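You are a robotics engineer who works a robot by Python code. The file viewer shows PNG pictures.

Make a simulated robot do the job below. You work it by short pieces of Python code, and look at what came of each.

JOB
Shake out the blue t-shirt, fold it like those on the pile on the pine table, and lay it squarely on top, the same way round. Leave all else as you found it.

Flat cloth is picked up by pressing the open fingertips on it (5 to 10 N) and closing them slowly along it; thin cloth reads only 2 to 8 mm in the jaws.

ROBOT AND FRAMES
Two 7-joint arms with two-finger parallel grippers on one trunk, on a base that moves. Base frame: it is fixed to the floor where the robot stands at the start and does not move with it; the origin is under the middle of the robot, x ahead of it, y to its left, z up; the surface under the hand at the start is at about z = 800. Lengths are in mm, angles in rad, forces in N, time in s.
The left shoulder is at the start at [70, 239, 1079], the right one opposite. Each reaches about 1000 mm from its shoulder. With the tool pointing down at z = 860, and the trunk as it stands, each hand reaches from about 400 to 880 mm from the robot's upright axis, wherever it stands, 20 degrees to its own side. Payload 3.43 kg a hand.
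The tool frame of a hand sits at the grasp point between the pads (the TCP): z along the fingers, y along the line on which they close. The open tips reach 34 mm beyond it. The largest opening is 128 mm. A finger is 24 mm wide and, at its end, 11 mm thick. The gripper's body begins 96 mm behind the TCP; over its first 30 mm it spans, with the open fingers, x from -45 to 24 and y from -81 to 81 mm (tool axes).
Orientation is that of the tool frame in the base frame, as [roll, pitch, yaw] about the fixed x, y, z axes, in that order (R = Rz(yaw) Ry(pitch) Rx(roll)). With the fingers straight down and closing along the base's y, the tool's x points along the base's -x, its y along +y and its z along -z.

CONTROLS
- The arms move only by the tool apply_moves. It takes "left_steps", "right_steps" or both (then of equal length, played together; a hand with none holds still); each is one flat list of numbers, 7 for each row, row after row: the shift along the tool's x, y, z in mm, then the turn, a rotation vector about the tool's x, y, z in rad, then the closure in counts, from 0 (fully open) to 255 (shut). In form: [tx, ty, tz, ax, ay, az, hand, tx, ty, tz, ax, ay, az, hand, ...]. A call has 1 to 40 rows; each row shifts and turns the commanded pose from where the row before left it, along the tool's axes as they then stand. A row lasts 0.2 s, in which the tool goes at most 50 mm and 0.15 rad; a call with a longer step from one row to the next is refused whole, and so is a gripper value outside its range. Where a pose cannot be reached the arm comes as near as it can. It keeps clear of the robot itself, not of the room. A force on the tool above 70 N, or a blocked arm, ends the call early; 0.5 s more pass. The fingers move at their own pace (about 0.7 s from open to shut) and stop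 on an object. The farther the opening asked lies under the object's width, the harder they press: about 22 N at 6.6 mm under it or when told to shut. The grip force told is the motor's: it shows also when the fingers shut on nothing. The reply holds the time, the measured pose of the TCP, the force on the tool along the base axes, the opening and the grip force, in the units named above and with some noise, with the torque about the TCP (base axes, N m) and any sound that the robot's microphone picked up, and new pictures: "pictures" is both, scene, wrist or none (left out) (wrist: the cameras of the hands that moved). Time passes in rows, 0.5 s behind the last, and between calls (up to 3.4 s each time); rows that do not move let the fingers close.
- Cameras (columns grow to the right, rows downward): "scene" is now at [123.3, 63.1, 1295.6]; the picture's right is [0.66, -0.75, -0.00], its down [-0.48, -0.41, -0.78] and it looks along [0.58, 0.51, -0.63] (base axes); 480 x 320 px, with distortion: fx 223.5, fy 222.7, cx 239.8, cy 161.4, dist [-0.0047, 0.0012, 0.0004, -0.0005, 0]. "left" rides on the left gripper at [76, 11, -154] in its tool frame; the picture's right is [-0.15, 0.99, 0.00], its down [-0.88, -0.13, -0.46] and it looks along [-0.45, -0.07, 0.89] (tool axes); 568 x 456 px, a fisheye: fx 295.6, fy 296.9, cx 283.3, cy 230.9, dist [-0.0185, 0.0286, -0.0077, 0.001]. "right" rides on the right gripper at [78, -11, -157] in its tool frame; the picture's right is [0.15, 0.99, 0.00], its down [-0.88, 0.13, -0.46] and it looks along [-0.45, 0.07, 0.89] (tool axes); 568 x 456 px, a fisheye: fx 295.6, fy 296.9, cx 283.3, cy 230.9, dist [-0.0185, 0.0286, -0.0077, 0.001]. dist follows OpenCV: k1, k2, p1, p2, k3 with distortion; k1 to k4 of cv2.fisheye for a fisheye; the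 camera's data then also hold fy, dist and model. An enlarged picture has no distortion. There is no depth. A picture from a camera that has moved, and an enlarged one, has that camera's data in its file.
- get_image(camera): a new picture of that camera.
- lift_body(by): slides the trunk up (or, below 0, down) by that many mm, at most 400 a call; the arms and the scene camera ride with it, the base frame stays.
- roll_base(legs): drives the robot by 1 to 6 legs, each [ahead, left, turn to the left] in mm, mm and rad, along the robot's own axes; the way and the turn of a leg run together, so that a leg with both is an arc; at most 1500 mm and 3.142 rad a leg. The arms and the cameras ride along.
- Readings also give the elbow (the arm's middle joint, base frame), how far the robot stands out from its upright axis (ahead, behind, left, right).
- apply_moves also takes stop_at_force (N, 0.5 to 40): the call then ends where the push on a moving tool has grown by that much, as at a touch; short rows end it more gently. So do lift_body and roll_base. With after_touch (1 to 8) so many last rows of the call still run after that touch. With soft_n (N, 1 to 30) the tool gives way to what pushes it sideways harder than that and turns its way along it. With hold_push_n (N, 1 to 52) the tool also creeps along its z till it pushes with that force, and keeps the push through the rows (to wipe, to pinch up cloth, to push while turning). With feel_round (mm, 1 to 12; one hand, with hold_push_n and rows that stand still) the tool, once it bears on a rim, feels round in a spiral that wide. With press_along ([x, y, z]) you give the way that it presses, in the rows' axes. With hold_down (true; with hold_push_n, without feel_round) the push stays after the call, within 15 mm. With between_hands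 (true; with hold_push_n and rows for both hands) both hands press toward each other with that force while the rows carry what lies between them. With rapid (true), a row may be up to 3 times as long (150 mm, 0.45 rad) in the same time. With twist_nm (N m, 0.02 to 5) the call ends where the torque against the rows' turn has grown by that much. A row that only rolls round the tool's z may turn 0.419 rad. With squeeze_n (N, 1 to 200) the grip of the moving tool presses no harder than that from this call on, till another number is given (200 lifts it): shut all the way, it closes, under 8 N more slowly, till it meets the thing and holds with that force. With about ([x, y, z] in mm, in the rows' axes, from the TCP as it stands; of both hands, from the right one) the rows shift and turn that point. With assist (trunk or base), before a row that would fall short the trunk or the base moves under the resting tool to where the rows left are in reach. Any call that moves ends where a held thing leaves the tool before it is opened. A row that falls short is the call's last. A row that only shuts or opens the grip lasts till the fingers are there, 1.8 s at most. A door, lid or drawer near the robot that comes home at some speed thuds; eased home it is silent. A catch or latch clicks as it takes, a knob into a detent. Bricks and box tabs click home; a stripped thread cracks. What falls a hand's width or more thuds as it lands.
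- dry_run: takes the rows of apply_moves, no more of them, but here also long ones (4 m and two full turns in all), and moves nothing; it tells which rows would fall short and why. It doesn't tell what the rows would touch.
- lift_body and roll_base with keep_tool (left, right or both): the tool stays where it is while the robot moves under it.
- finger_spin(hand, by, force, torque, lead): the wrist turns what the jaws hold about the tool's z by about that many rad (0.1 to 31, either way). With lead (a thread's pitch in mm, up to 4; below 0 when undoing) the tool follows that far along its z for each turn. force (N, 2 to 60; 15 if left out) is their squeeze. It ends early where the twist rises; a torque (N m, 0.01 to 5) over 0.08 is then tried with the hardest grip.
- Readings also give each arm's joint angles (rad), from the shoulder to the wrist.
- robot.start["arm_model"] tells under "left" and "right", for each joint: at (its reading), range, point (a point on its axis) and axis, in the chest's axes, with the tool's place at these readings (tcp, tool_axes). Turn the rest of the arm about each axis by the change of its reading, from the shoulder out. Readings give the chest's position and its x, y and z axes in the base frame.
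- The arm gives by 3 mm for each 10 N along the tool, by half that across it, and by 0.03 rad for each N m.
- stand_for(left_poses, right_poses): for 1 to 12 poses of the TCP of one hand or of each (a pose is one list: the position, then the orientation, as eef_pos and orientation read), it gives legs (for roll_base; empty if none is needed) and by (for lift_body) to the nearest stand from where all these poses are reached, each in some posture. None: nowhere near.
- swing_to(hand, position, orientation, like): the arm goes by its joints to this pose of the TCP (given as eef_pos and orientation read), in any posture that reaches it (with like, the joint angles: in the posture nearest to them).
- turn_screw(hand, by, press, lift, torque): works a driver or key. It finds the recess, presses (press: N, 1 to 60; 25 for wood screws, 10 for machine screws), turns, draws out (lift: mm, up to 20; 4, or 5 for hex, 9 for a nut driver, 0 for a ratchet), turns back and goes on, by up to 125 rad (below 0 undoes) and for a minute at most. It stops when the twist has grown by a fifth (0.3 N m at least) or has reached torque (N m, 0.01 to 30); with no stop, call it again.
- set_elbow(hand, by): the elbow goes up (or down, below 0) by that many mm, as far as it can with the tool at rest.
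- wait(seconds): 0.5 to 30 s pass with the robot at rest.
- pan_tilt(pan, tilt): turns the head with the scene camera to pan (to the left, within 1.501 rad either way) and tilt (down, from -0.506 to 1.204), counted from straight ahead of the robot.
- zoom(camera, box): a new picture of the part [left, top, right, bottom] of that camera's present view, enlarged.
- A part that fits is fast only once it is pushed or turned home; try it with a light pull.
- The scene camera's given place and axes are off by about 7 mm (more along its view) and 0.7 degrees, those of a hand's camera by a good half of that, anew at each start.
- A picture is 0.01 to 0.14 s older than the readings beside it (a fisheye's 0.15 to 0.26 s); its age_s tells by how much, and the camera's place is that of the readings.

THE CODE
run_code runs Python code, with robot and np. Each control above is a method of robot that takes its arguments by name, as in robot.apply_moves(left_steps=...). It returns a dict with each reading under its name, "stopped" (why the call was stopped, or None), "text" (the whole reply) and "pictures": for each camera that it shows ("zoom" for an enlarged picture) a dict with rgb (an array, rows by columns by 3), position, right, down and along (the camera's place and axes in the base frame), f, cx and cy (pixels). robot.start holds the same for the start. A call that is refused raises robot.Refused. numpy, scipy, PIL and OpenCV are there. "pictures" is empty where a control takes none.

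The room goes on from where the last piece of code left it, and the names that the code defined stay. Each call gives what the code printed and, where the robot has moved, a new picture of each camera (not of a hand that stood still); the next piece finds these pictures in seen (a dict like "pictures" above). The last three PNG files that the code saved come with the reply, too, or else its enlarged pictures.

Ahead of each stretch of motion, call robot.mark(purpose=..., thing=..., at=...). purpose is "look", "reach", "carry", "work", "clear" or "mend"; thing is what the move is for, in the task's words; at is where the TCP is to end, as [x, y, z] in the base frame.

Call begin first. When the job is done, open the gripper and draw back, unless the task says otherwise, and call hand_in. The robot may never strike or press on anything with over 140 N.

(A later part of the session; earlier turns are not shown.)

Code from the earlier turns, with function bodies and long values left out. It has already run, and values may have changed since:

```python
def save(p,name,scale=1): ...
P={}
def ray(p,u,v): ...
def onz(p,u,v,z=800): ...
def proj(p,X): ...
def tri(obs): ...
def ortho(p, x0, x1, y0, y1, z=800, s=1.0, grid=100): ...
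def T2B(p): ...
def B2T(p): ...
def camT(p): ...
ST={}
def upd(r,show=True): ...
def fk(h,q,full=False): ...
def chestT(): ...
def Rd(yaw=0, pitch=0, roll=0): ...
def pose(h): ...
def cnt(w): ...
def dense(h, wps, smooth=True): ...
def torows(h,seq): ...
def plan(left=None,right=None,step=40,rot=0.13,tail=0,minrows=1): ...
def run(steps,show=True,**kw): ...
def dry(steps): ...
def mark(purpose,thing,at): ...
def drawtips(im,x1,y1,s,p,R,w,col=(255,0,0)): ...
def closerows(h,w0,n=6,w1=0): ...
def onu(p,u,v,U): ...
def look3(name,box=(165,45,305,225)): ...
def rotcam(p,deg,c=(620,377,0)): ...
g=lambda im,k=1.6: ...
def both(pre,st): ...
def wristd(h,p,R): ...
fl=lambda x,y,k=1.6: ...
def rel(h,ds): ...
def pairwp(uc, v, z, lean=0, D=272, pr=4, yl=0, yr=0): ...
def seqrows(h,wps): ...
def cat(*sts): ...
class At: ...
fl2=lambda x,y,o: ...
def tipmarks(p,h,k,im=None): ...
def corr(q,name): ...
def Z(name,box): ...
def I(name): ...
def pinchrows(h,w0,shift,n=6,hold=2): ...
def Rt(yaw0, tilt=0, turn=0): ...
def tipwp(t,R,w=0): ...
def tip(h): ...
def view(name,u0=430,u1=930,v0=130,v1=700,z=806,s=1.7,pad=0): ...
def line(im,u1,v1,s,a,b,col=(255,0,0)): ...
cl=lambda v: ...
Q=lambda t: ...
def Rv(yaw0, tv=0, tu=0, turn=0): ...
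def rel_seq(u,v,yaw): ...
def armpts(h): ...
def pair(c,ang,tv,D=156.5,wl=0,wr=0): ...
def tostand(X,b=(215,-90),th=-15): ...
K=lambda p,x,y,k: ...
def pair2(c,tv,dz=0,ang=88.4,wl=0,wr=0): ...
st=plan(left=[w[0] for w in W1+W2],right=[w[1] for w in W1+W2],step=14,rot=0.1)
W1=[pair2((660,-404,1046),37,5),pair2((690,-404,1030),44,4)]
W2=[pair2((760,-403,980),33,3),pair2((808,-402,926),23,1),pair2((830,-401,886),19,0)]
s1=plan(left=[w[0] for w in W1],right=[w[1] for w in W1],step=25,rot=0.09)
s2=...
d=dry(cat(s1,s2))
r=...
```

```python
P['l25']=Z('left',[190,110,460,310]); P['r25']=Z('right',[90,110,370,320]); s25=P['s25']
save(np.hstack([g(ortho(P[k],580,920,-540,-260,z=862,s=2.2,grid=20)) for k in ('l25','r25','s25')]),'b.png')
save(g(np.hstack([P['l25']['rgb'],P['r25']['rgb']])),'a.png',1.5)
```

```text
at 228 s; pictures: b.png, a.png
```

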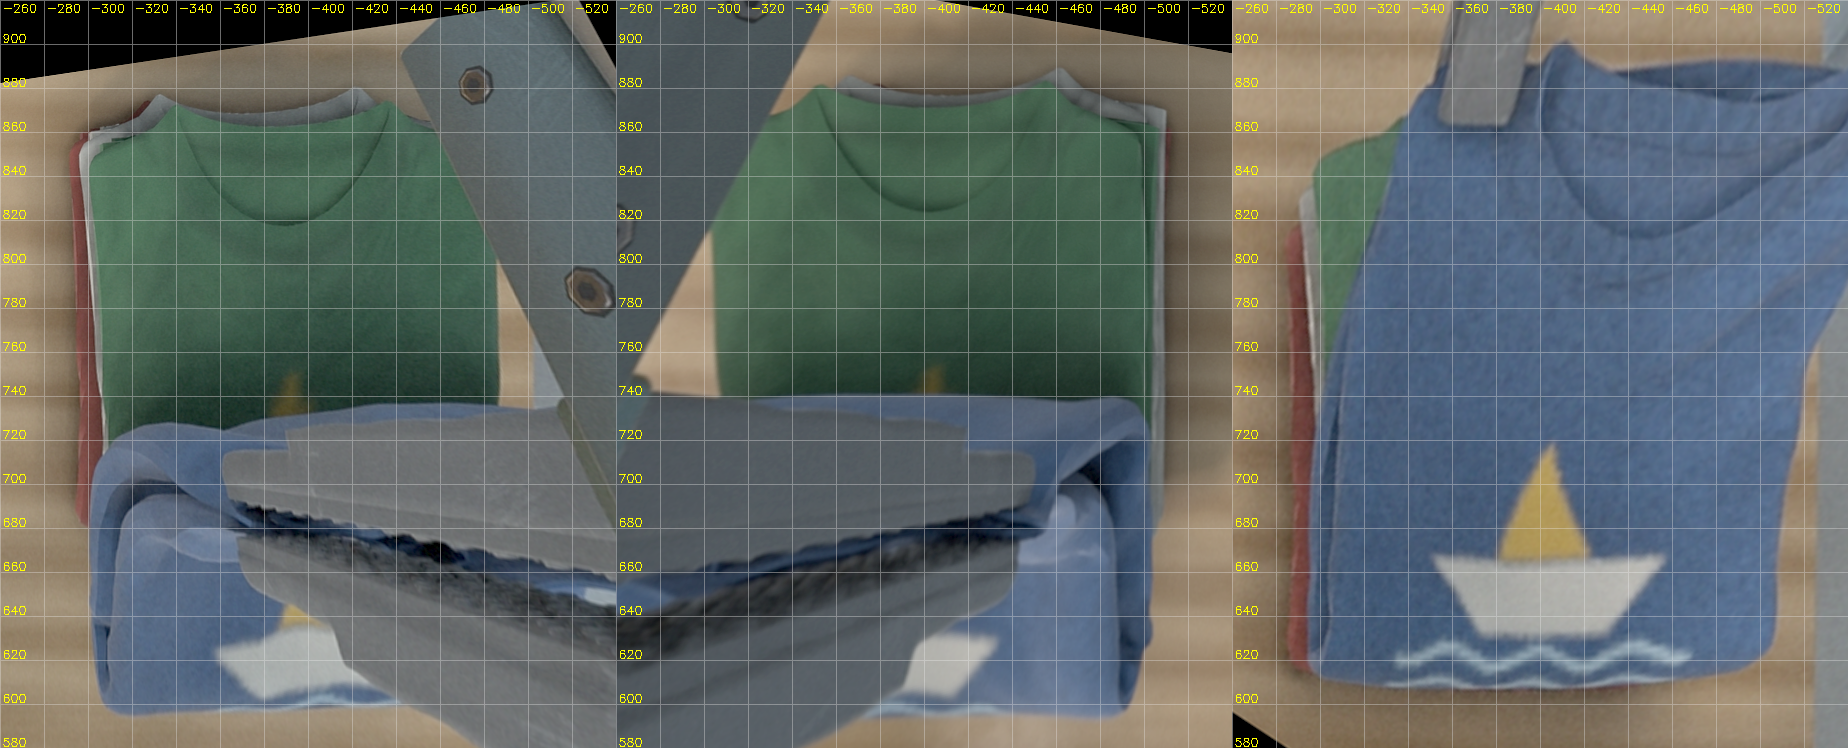

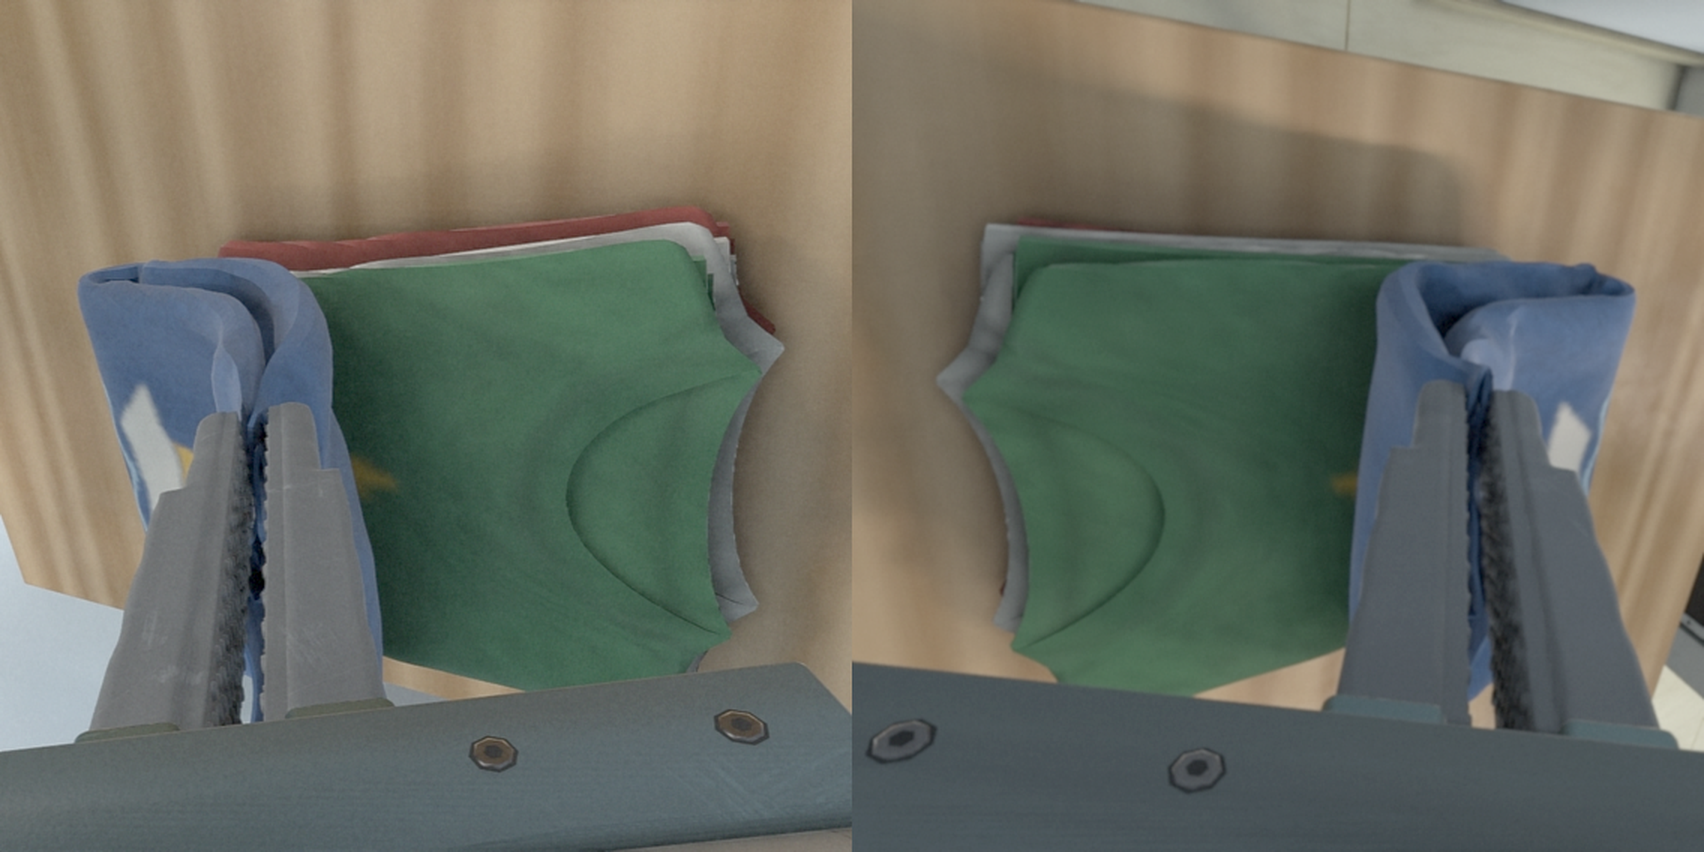

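```python
W=[pair2((800,-402,975),25,2),pair2((818,-402,940),21,1),pair2((828,-401,905),19,0)]
print([(wristd('left',*w[0][:2]),wristd('right',*w[1][:2])) for w in W])
st=plan(left=[w[0] for w in W],right=[w[1] for w in W],step=12,rot=0.09); d=dry(st)
def pileview(z=866):
    P['lp']=Z('left',[90,60,420,330]); P['rp']=Z('right',[130,60,470,330]); P['sp']=Z('scene',[180,135,315,235])
    save(np.hstack([g(ortho(P[k],580,920,-540,-260,z=z,s=2.2,grid=20)) for k in ('lp','rp','sp')]),'b.png')
    save(g(np.hstack([P['lp']['rgb'],P['rp']['rgb']])),'a.png',1.5); save(g(P['sp']['rgb']),'c.png',2)
if 'every row is in reach' in d['text']:
    mark('carry','blue t-shirt',W[-1][0][0])
    r=run(st,pictures='both'); print(tip('left'),tip('right')); pileview()
```

```text
[(725, 699), (727, 700), (729, 704)]
rows [9, 9] DRY: every row is in reach
t 231.3 stopped None
left T [ 841.1 -323.   937.7] z [-0.33 -0.   -0.94] y [ 0.94 -0.   -0.33] F [-1.  -0.3  0.1] w 6.6 g 9.2 elb [ 742.  -30. 1199.]
right T [ 836.2 -478.9  938.2] z [-0.33 -0.   -0.94] y [-0.94 -0.    0.33] F [-0.5 -1.5  0.4] w 6.6 g 9.2 elb [ 594. -550. 1268.]
base T [219. -85.] -0.251 chest z 1226.1 out [840.0, 300.0, 300.0, 440.0]
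  > left joints allow a turn about the tool's z of: [2.443, -3.491]
  > right joints allow a turn about the tool's z of: [4.363, -1.745]
  > stops so far: 1
[ 829.92094732 -323.02111186  905.574414  ] [ 825.04896005 -478.95232576  906.09667988]
at 231 s; pictures: scene, right, left, b.png, a.png, c.png
```

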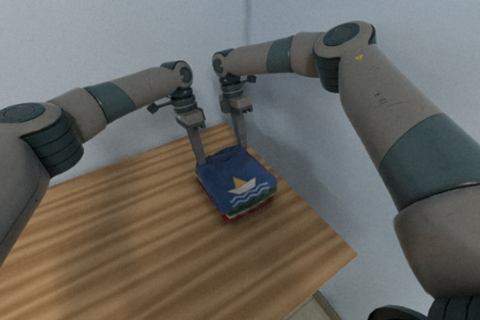

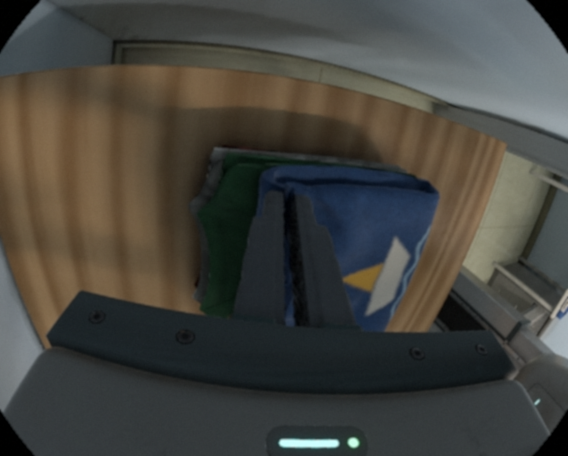

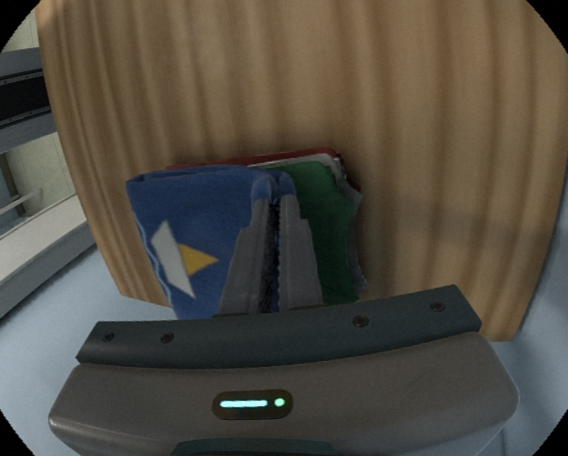

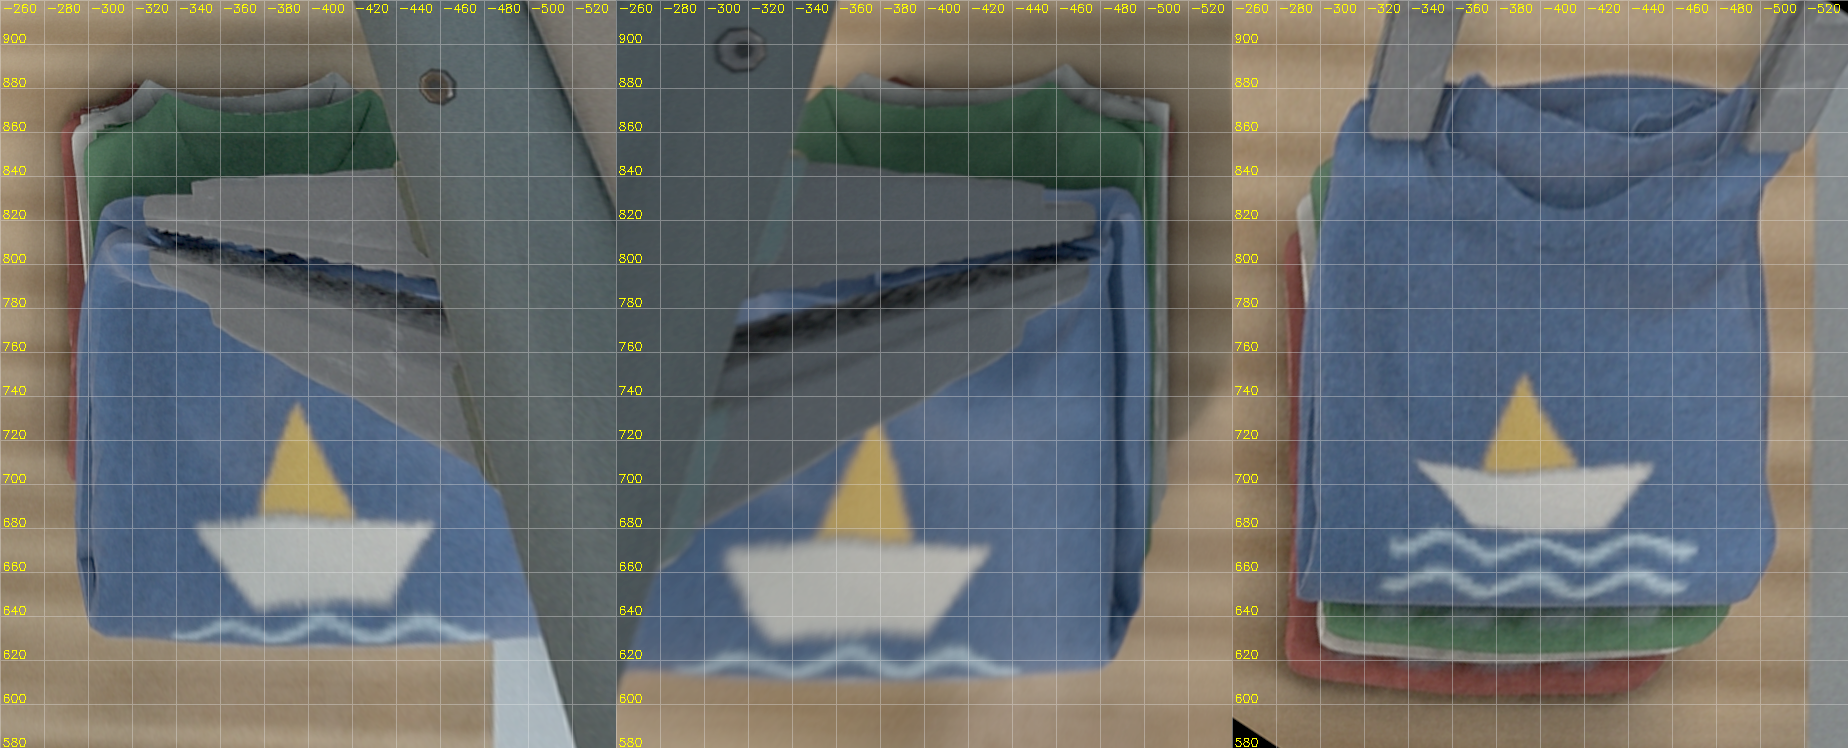

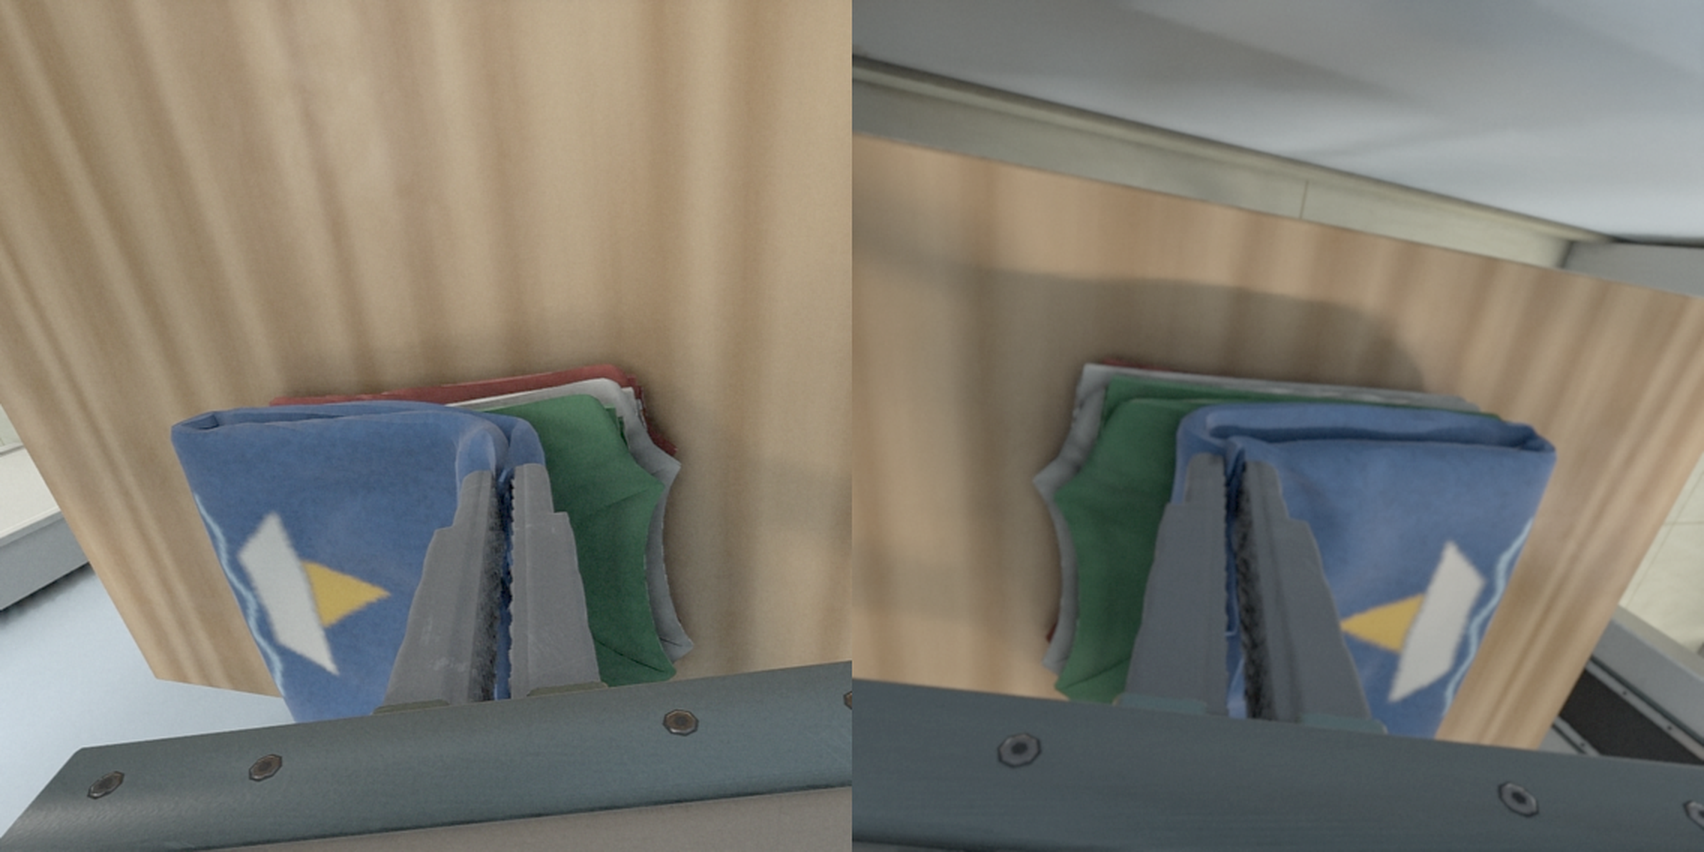

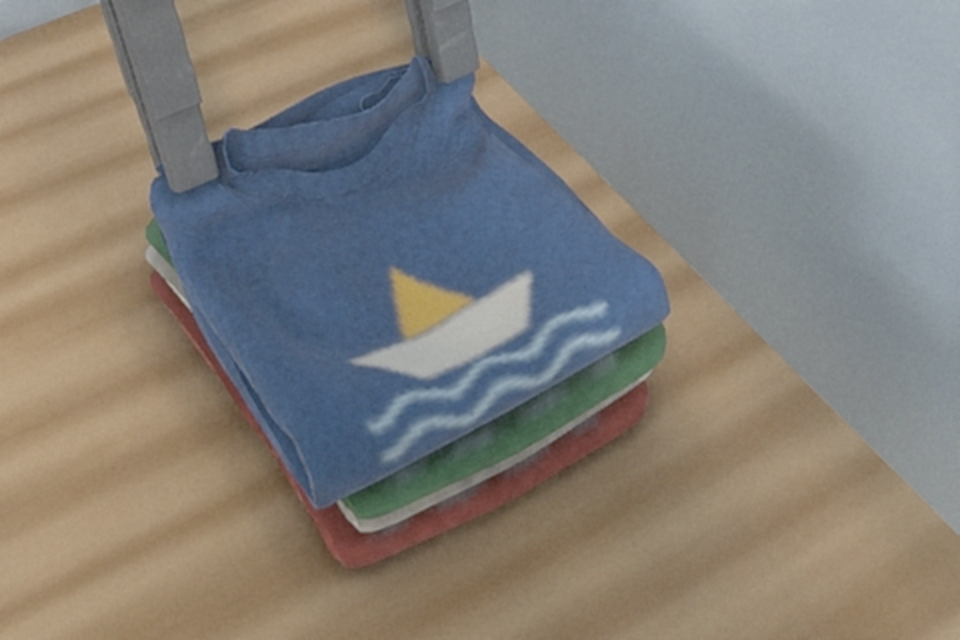

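```python
lp,rp,sp=P['lp'],P['rp'],P['sp']
print('b sail',tri([K(lp,391,594,1.5),K(rp,1340-852,625,1.5),K(sp,392,266,2)]))
print('b boat L',tri([K(lp,275,511,1.5),K(rp,1390-852,703,1.5),K(sp,349,362,2)]))
print('b boat R',tri([K(lp,336,676,1.5),K(rp,1450-852,541,1.5),K(sp,533,269,2)]))
print('b near L',tri([K(lp,176,430,1.5),K(sp,313,495,2)]))
print('b near R',tri([K(rp,1553-852,450,1.5),K(sp,665,285,2)]))
print('g near L',onz(sp,352/2,513/2,848),'g near R',onz(sp,665/2,335/2,846))
print('g collar',tri([K(lp,667,489,1.5),K(rp,1056-852,688,1.5)]),tri([K(lp,675,678,1.5),K(rp,1054-852,497,1.5)]))
```

```text
b sail (array([ 741.07910653, -389.15349391,  877.5385069 ]), [array([-6. ,  1.6]), array([-5.6, -1.6]), array([ 0.3, -0.1])])
b boat L (array([ 697.3056272 , -337.66625176,  886.98024833]), [array([-7.7, -0.5]), array([-4.5, -3.7]), array([ 0.1, -1.8])])
b boat R (array([ 695.2246243 , -442.81470677,  885.04520809]), [array([-4.6,  2.5]), array([-5.1, -1.8]), array([-0.2,  0.4])])
b near L (array([ 650.62892356, -295.29548463,  875.12225144]), [array([-1.5, -7.3]), array([ 4.8, -3.6])])
b near R (array([ 649.78899292, -491.49974341,  887.42013697]), [array([-1.4,  1.1]), array([ 1.2, -0.3])])
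g near L [ 646.82840918 -307.10411206  848.        ] g near R [ 648.12268479 -495.02505567  846.        ]
g collar (array([ 877.83286671, -342.8427065 ,  853.12594188]), [array([ 1.4, -0.1]), array([1.1, 0. ])]) (array([ 878.80369479, -448.37086872,  847.35475411]), [array([2.9, 0.2]), array([3.3, 0.2])])
at 231 s; pictures: none, as the robot has not moved
```

```python
def p3(u,z,tv,w): return pair2((u,-399,z),tv,0,88.4,w,w)
W=[p3(831,893,19,0),p3(833,881,19,0),p3(834,871,19,0),p3(834,867,19,0),p3(835,868,19,15),p3(838,869,18,23),p3(846,870,16,24),p3(857,871,14,24),p3(869,871,11,24),p3(881,872,8,24),p3(893,875,5,24),p3(902,892,3,26),p3(902,920,2,30),p3(895,950,2,34)]
print([(wristd('left',*w[0][:2]),wristd('right',*w[1][:2])) for w in W])
st={'left_steps':seqrows('left',[w[0] for w in W]),'right_steps':seqrows('right',[w[1] for w in W])}; d=dry(st)
if 'every row is in reach' in d['text']:
    mark('carry','blue t-shirt',W[3][0][0])
    r=run({k:v[:28] for k,v in st.items()})
    if r['stopped'] is None and max(abs(r['left_ft_force'][2]),abs(r['right_ft_force'][2]))<6:
        mark('clear','blue t-shirt',W[-1][0][0])
        r=run({k:v[28:] for k,v in st.items()},pictures='both'); pileview(872)
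```

```text
[(731, 707), (734, 711), (737, 713), (737, 714), (738, 714), (736, 713), (735, 711), (736, 713), (734, 710), (732, 708), (730, 706), (728, 703), (722, 697), (716, 689)]
rows [14, 14] DRY: every row is in reach
t 232.4 stopped None
left T [ 846.5 -321.6  904. ] z [-0.32 -0.01 -0.95] y [ 0.95  0.   -0.32] F [-1.2 -1.3  9. ] w 6.7 g 9.9 elb [ 737.  -37. 1177.]
right T [ 842.8 -477.6  904.7] z [-0.32 -0.   -0.95] y [-0.95  0.01  0.32] F [-1.7 -1.5 10.5] w 6.6 g 8.4 elb [ 602. -540. 1241.]
base T [219. -85.] -0.251 chest z 1226.5 out [840.0, 300.0, 300.0, 430.0]
  > left joints allow a turn about the tool's z of: [2.443, -3.665]
  > right joints allow a turn about the tool's z of: [4.363, -1.745]
  > stops so far: 1
at 233 s; pictures: scene, right, left
```

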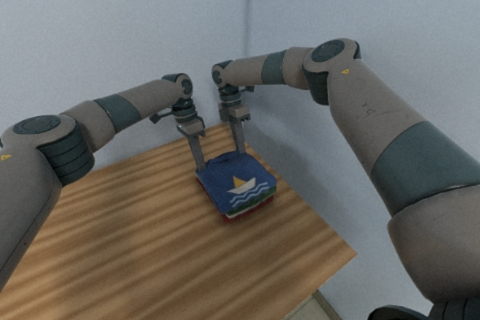

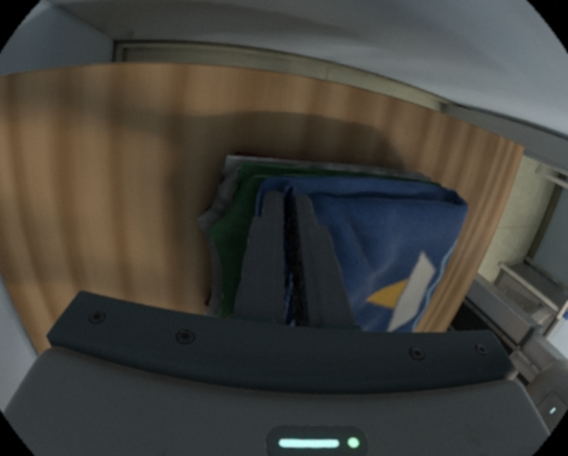

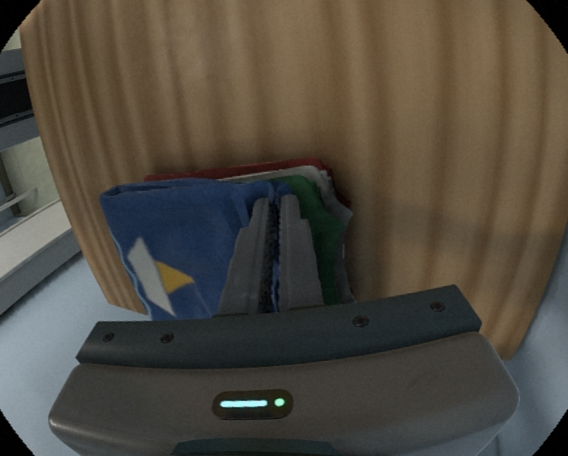

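```python
W=[p3(834,876,19,0),p3(835,878,19,15),p3(838,880,18,23),p3(846,880,16,24),p3(857,880,14,24),p3(869,879,11,24),p3(881,879,8,24),p3(893,881,5,24),p3(903,896,3,26),p3(903,922,2,30),p3(895,950,2,34)]
st={'left_steps':seqrows('left',[w[0] for w in W]),'right_steps':seqrows('right',[w[1] for w in W])}
# the commanded pose lies about 5 mm under the measured one, as the tool is pressing
for h in ('left','right'):
    p,R=pose(h); cmd=(p3(834,867,19,0)[0 if h=='left' else 1])[0]; st[h+'_steps'][:3]=[float(x) for x in np.array(st[h+'_steps'][:3])+R.T@np.array([0,0,p[2]-cmd[2]])]
d=dry(st)
if 'every row is in reach' in d['text']:
    mark('clear','blue t-shirt',W[-1][0][0])
    r=run(st,pictures='both'); print(tip('left'),tip('right')); pileview(876)
```

```text
rows [11, 11] DRY: every row is in reach
t 235.3 stopped None
left T [ 899.2 -320.5  983.7] z [-0.03  0.   -1.  ] y [ 1.   -0.   -0.03] F [ 0.   0.2 -0.4] w 33.9 g 0.0 elb [ 747.  -18. 1250.]
right T [ 894.  -476.9  984.5] z [-0.03  0.   -1.  ] y [-1.   -0.    0.03] F [ 0.  -0.4 -0.1] w 34.2 g 0.1 elb [ 579. -566. 1304.]
base T [219. -85.] -0.251 chest z 1227.4 out [830.0, 300.0, 300.0, 460.0]
  > left joints allow a turn about the tool's z of: [2.618, -3.491]
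  > right joints allow a turn about the tool's z of: [4.363, -1.745]
  > stops so far: 1
[ 898.01611385 -320.39316028  949.71925009] [ 893.04325921 -476.85614009  950.51495421]
at 235 s; pictures: scene, right, left, b.png, a.png, c.png
```

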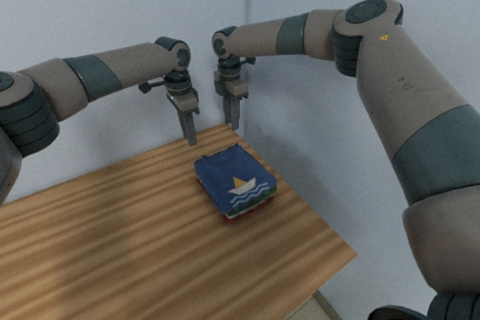

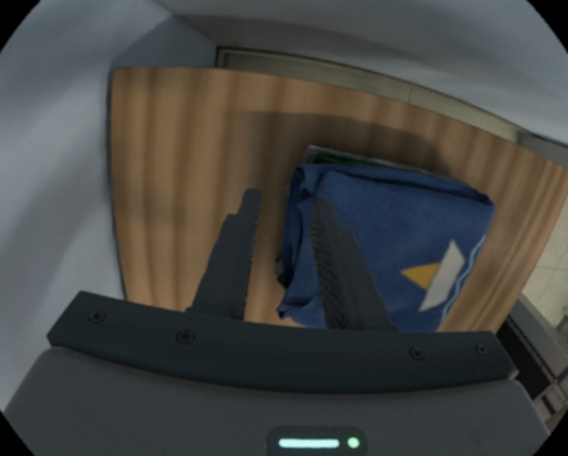

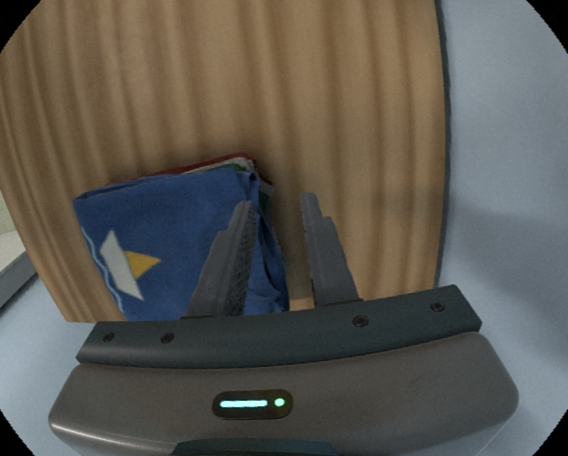

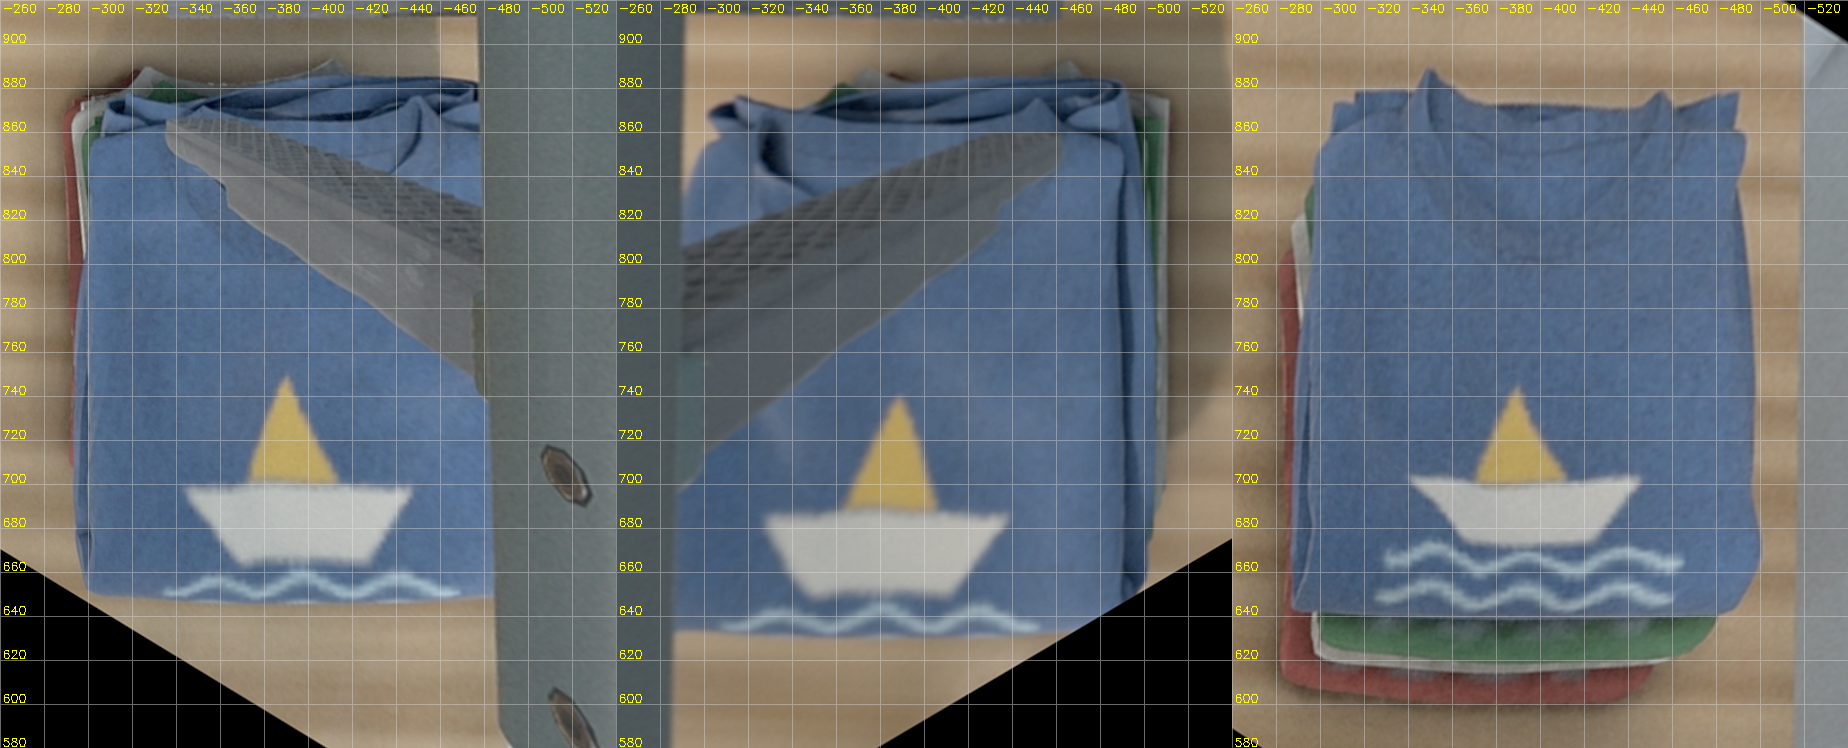

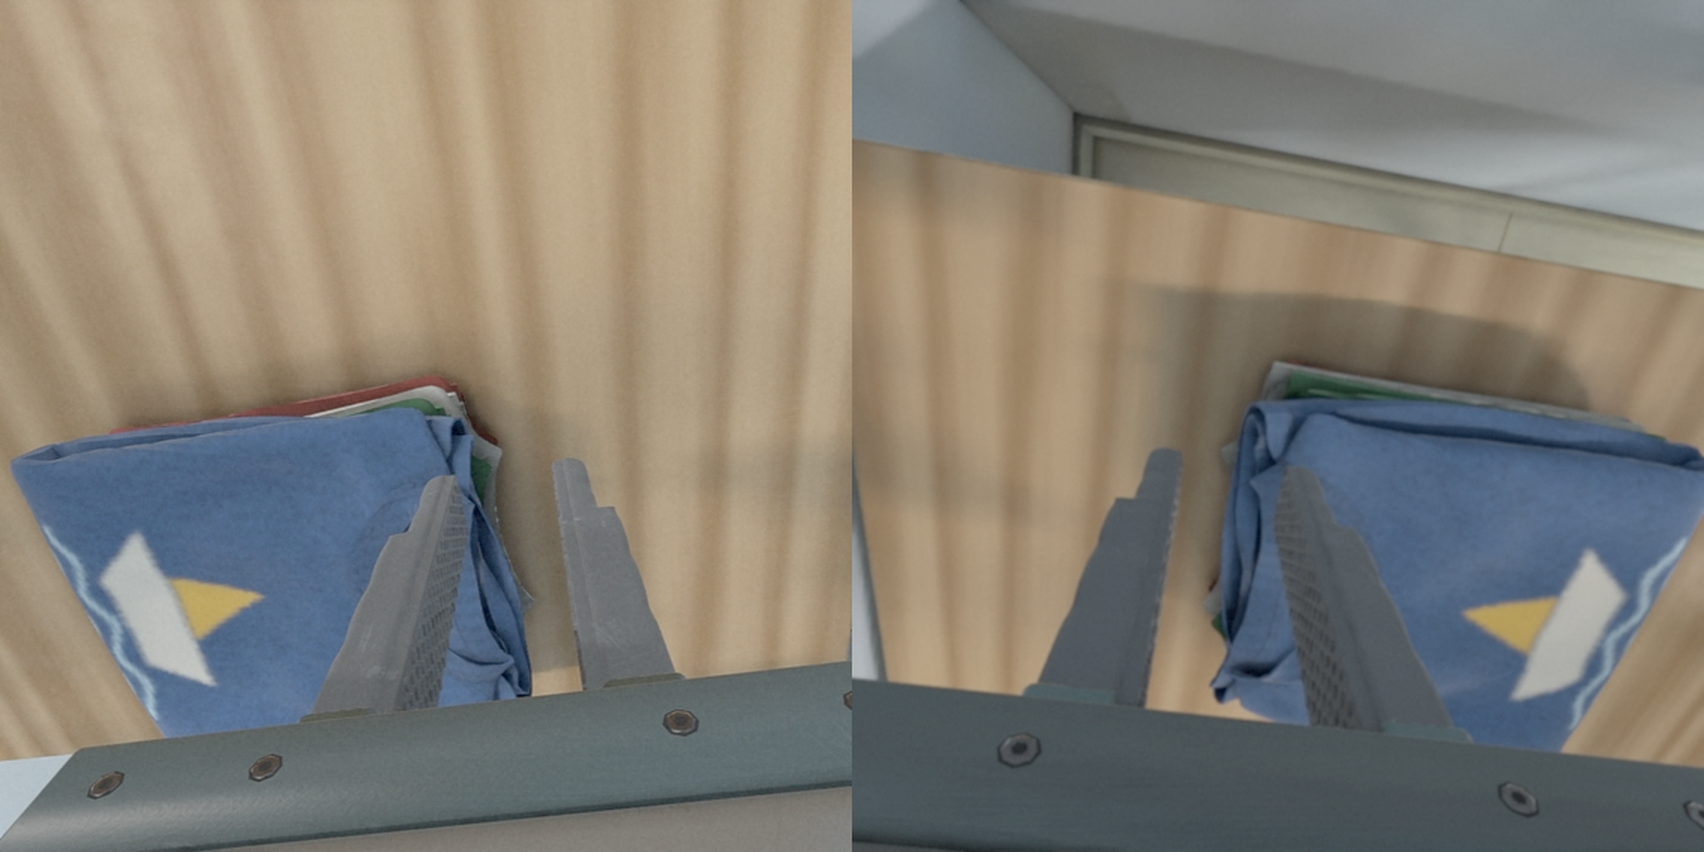

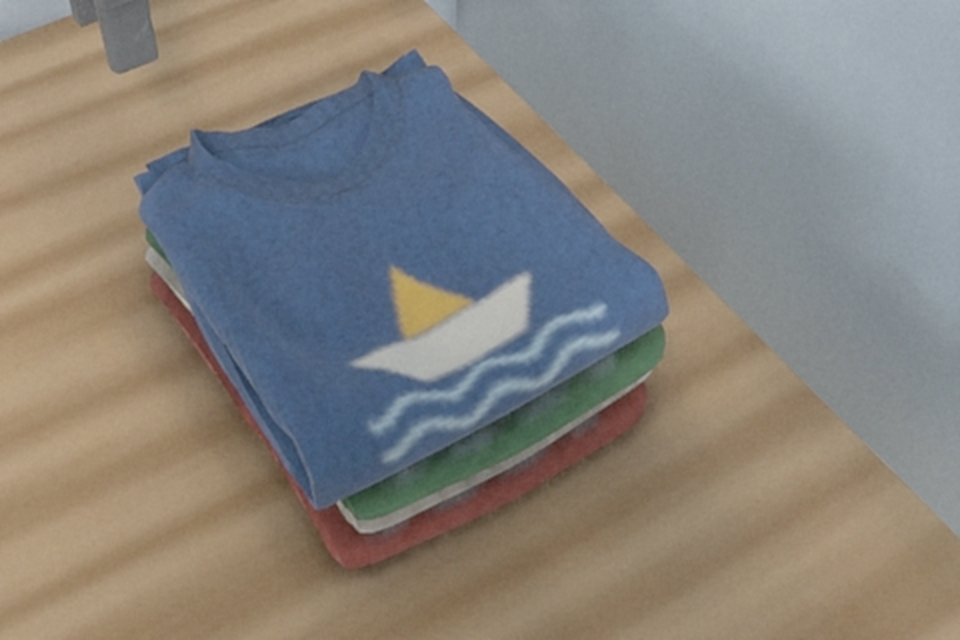

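```python
pL,RL=pose('left'); pR,RR=pose('right')
st=plan(left=[(pL+[5,10,45],RL,128)],right=[(pR+[8,10,45],RR,128)],step=16)
d=dry(st)
if 'every row is in reach' in d['text']:
    mark('clear','blue t-shirt',pL+[5,10,45])
    r=run(st)
    mark('clear','blue t-shirt',[700,-20,1030])
    r=upd(robot.roll_base(legs=[[-260,260,0]]))
    p=corr(camT(r['pictures']['scene']),'scene'); P['end']=p; c=proj(p,[760,-400,850]); print(c)
    P['endz']=Z('scene',[c[0]-48,c[1]-32,c[0]+48,c[1]+32]); save(g(P['endz']['rgb'],1.3),'a.png',2)
```

```text
rows [3, 3] DRY: every row is in reach
t 236.4 stopped None
left T [ 903.9 -309.1 1029.2] z [-0.03  0.   -1.  ] y [ 1.   -0.   -0.03] F [-0.2  0.2 -0.1] w 127.5 g 0.1 elb [ 748.   -9. 1274.]
right T [ 901.6 -466.3 1030.4] z [-0.03  0.   -1.  ] y [-1.   -0.    0.03] F [-0.5 -0.4 -0.4] w 127.5 g 0.0 elb [ 581. -553. 1326.]
base T [219. -85.] -0.251 chest z 1227.0 out [840.0, 300.0, 300.0, 450.0]
  > left joints allow a turn about the tool's z of: [2.443, -3.491]
  > right joints allow a turn about the tool's z of: [4.363, -1.745]
  > stops so far: 1
t 239.5 stopped None
left T [ 722.7    2.9 1028.6] z [-0.03  0.01 -1.  ] y [ 1.   -0.   -0.03] F [-1.  -0.2 -0.1] w 127.5 g 0.1 elb [ 566.  304. 1273.]
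right T [ 720.5 -153.3 1029.5] z [-0.03  0.   -1.  ] y [-1.   -0.    0.03] F [ 0.1 -0.7  0.4] w 127.5 g 0.0 elb [ 400. -239. 1326.]
base T [ 34. 231.] -0.252 chest z 1227.0 out [840.0, 300.0, 300.0, 450.0]
  > stops so far: 1
[272.13790824 120.64943194]
at 239 s; pictures: scene, right, left, a.png
```

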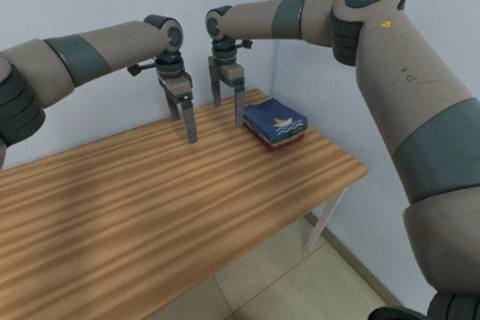

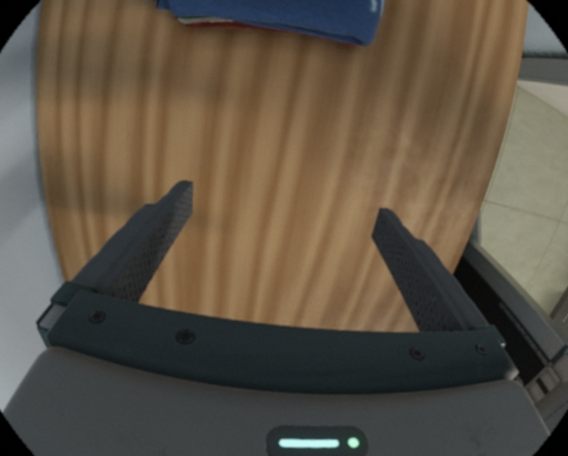

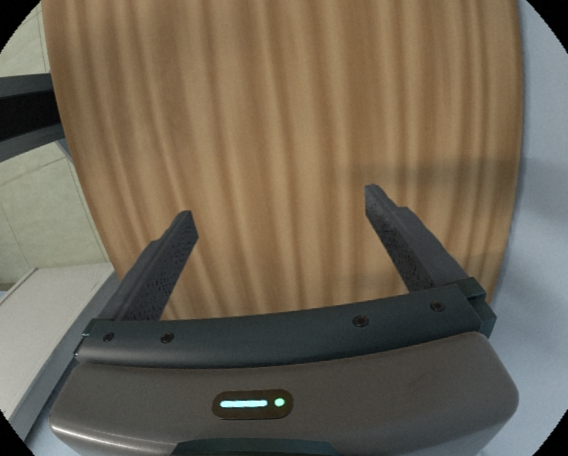

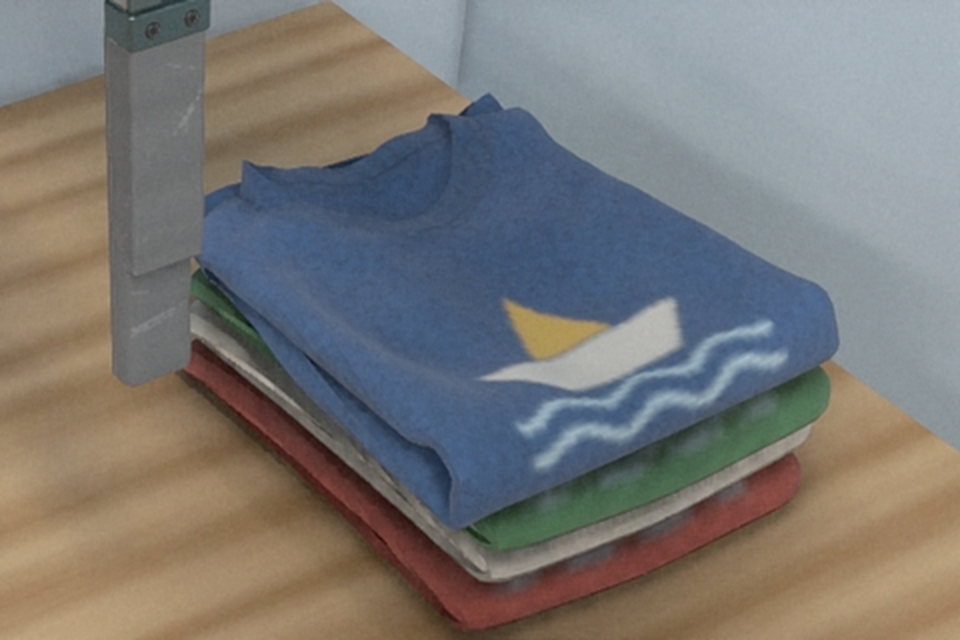

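Request:
hand_in()

```text
Handed in.
```

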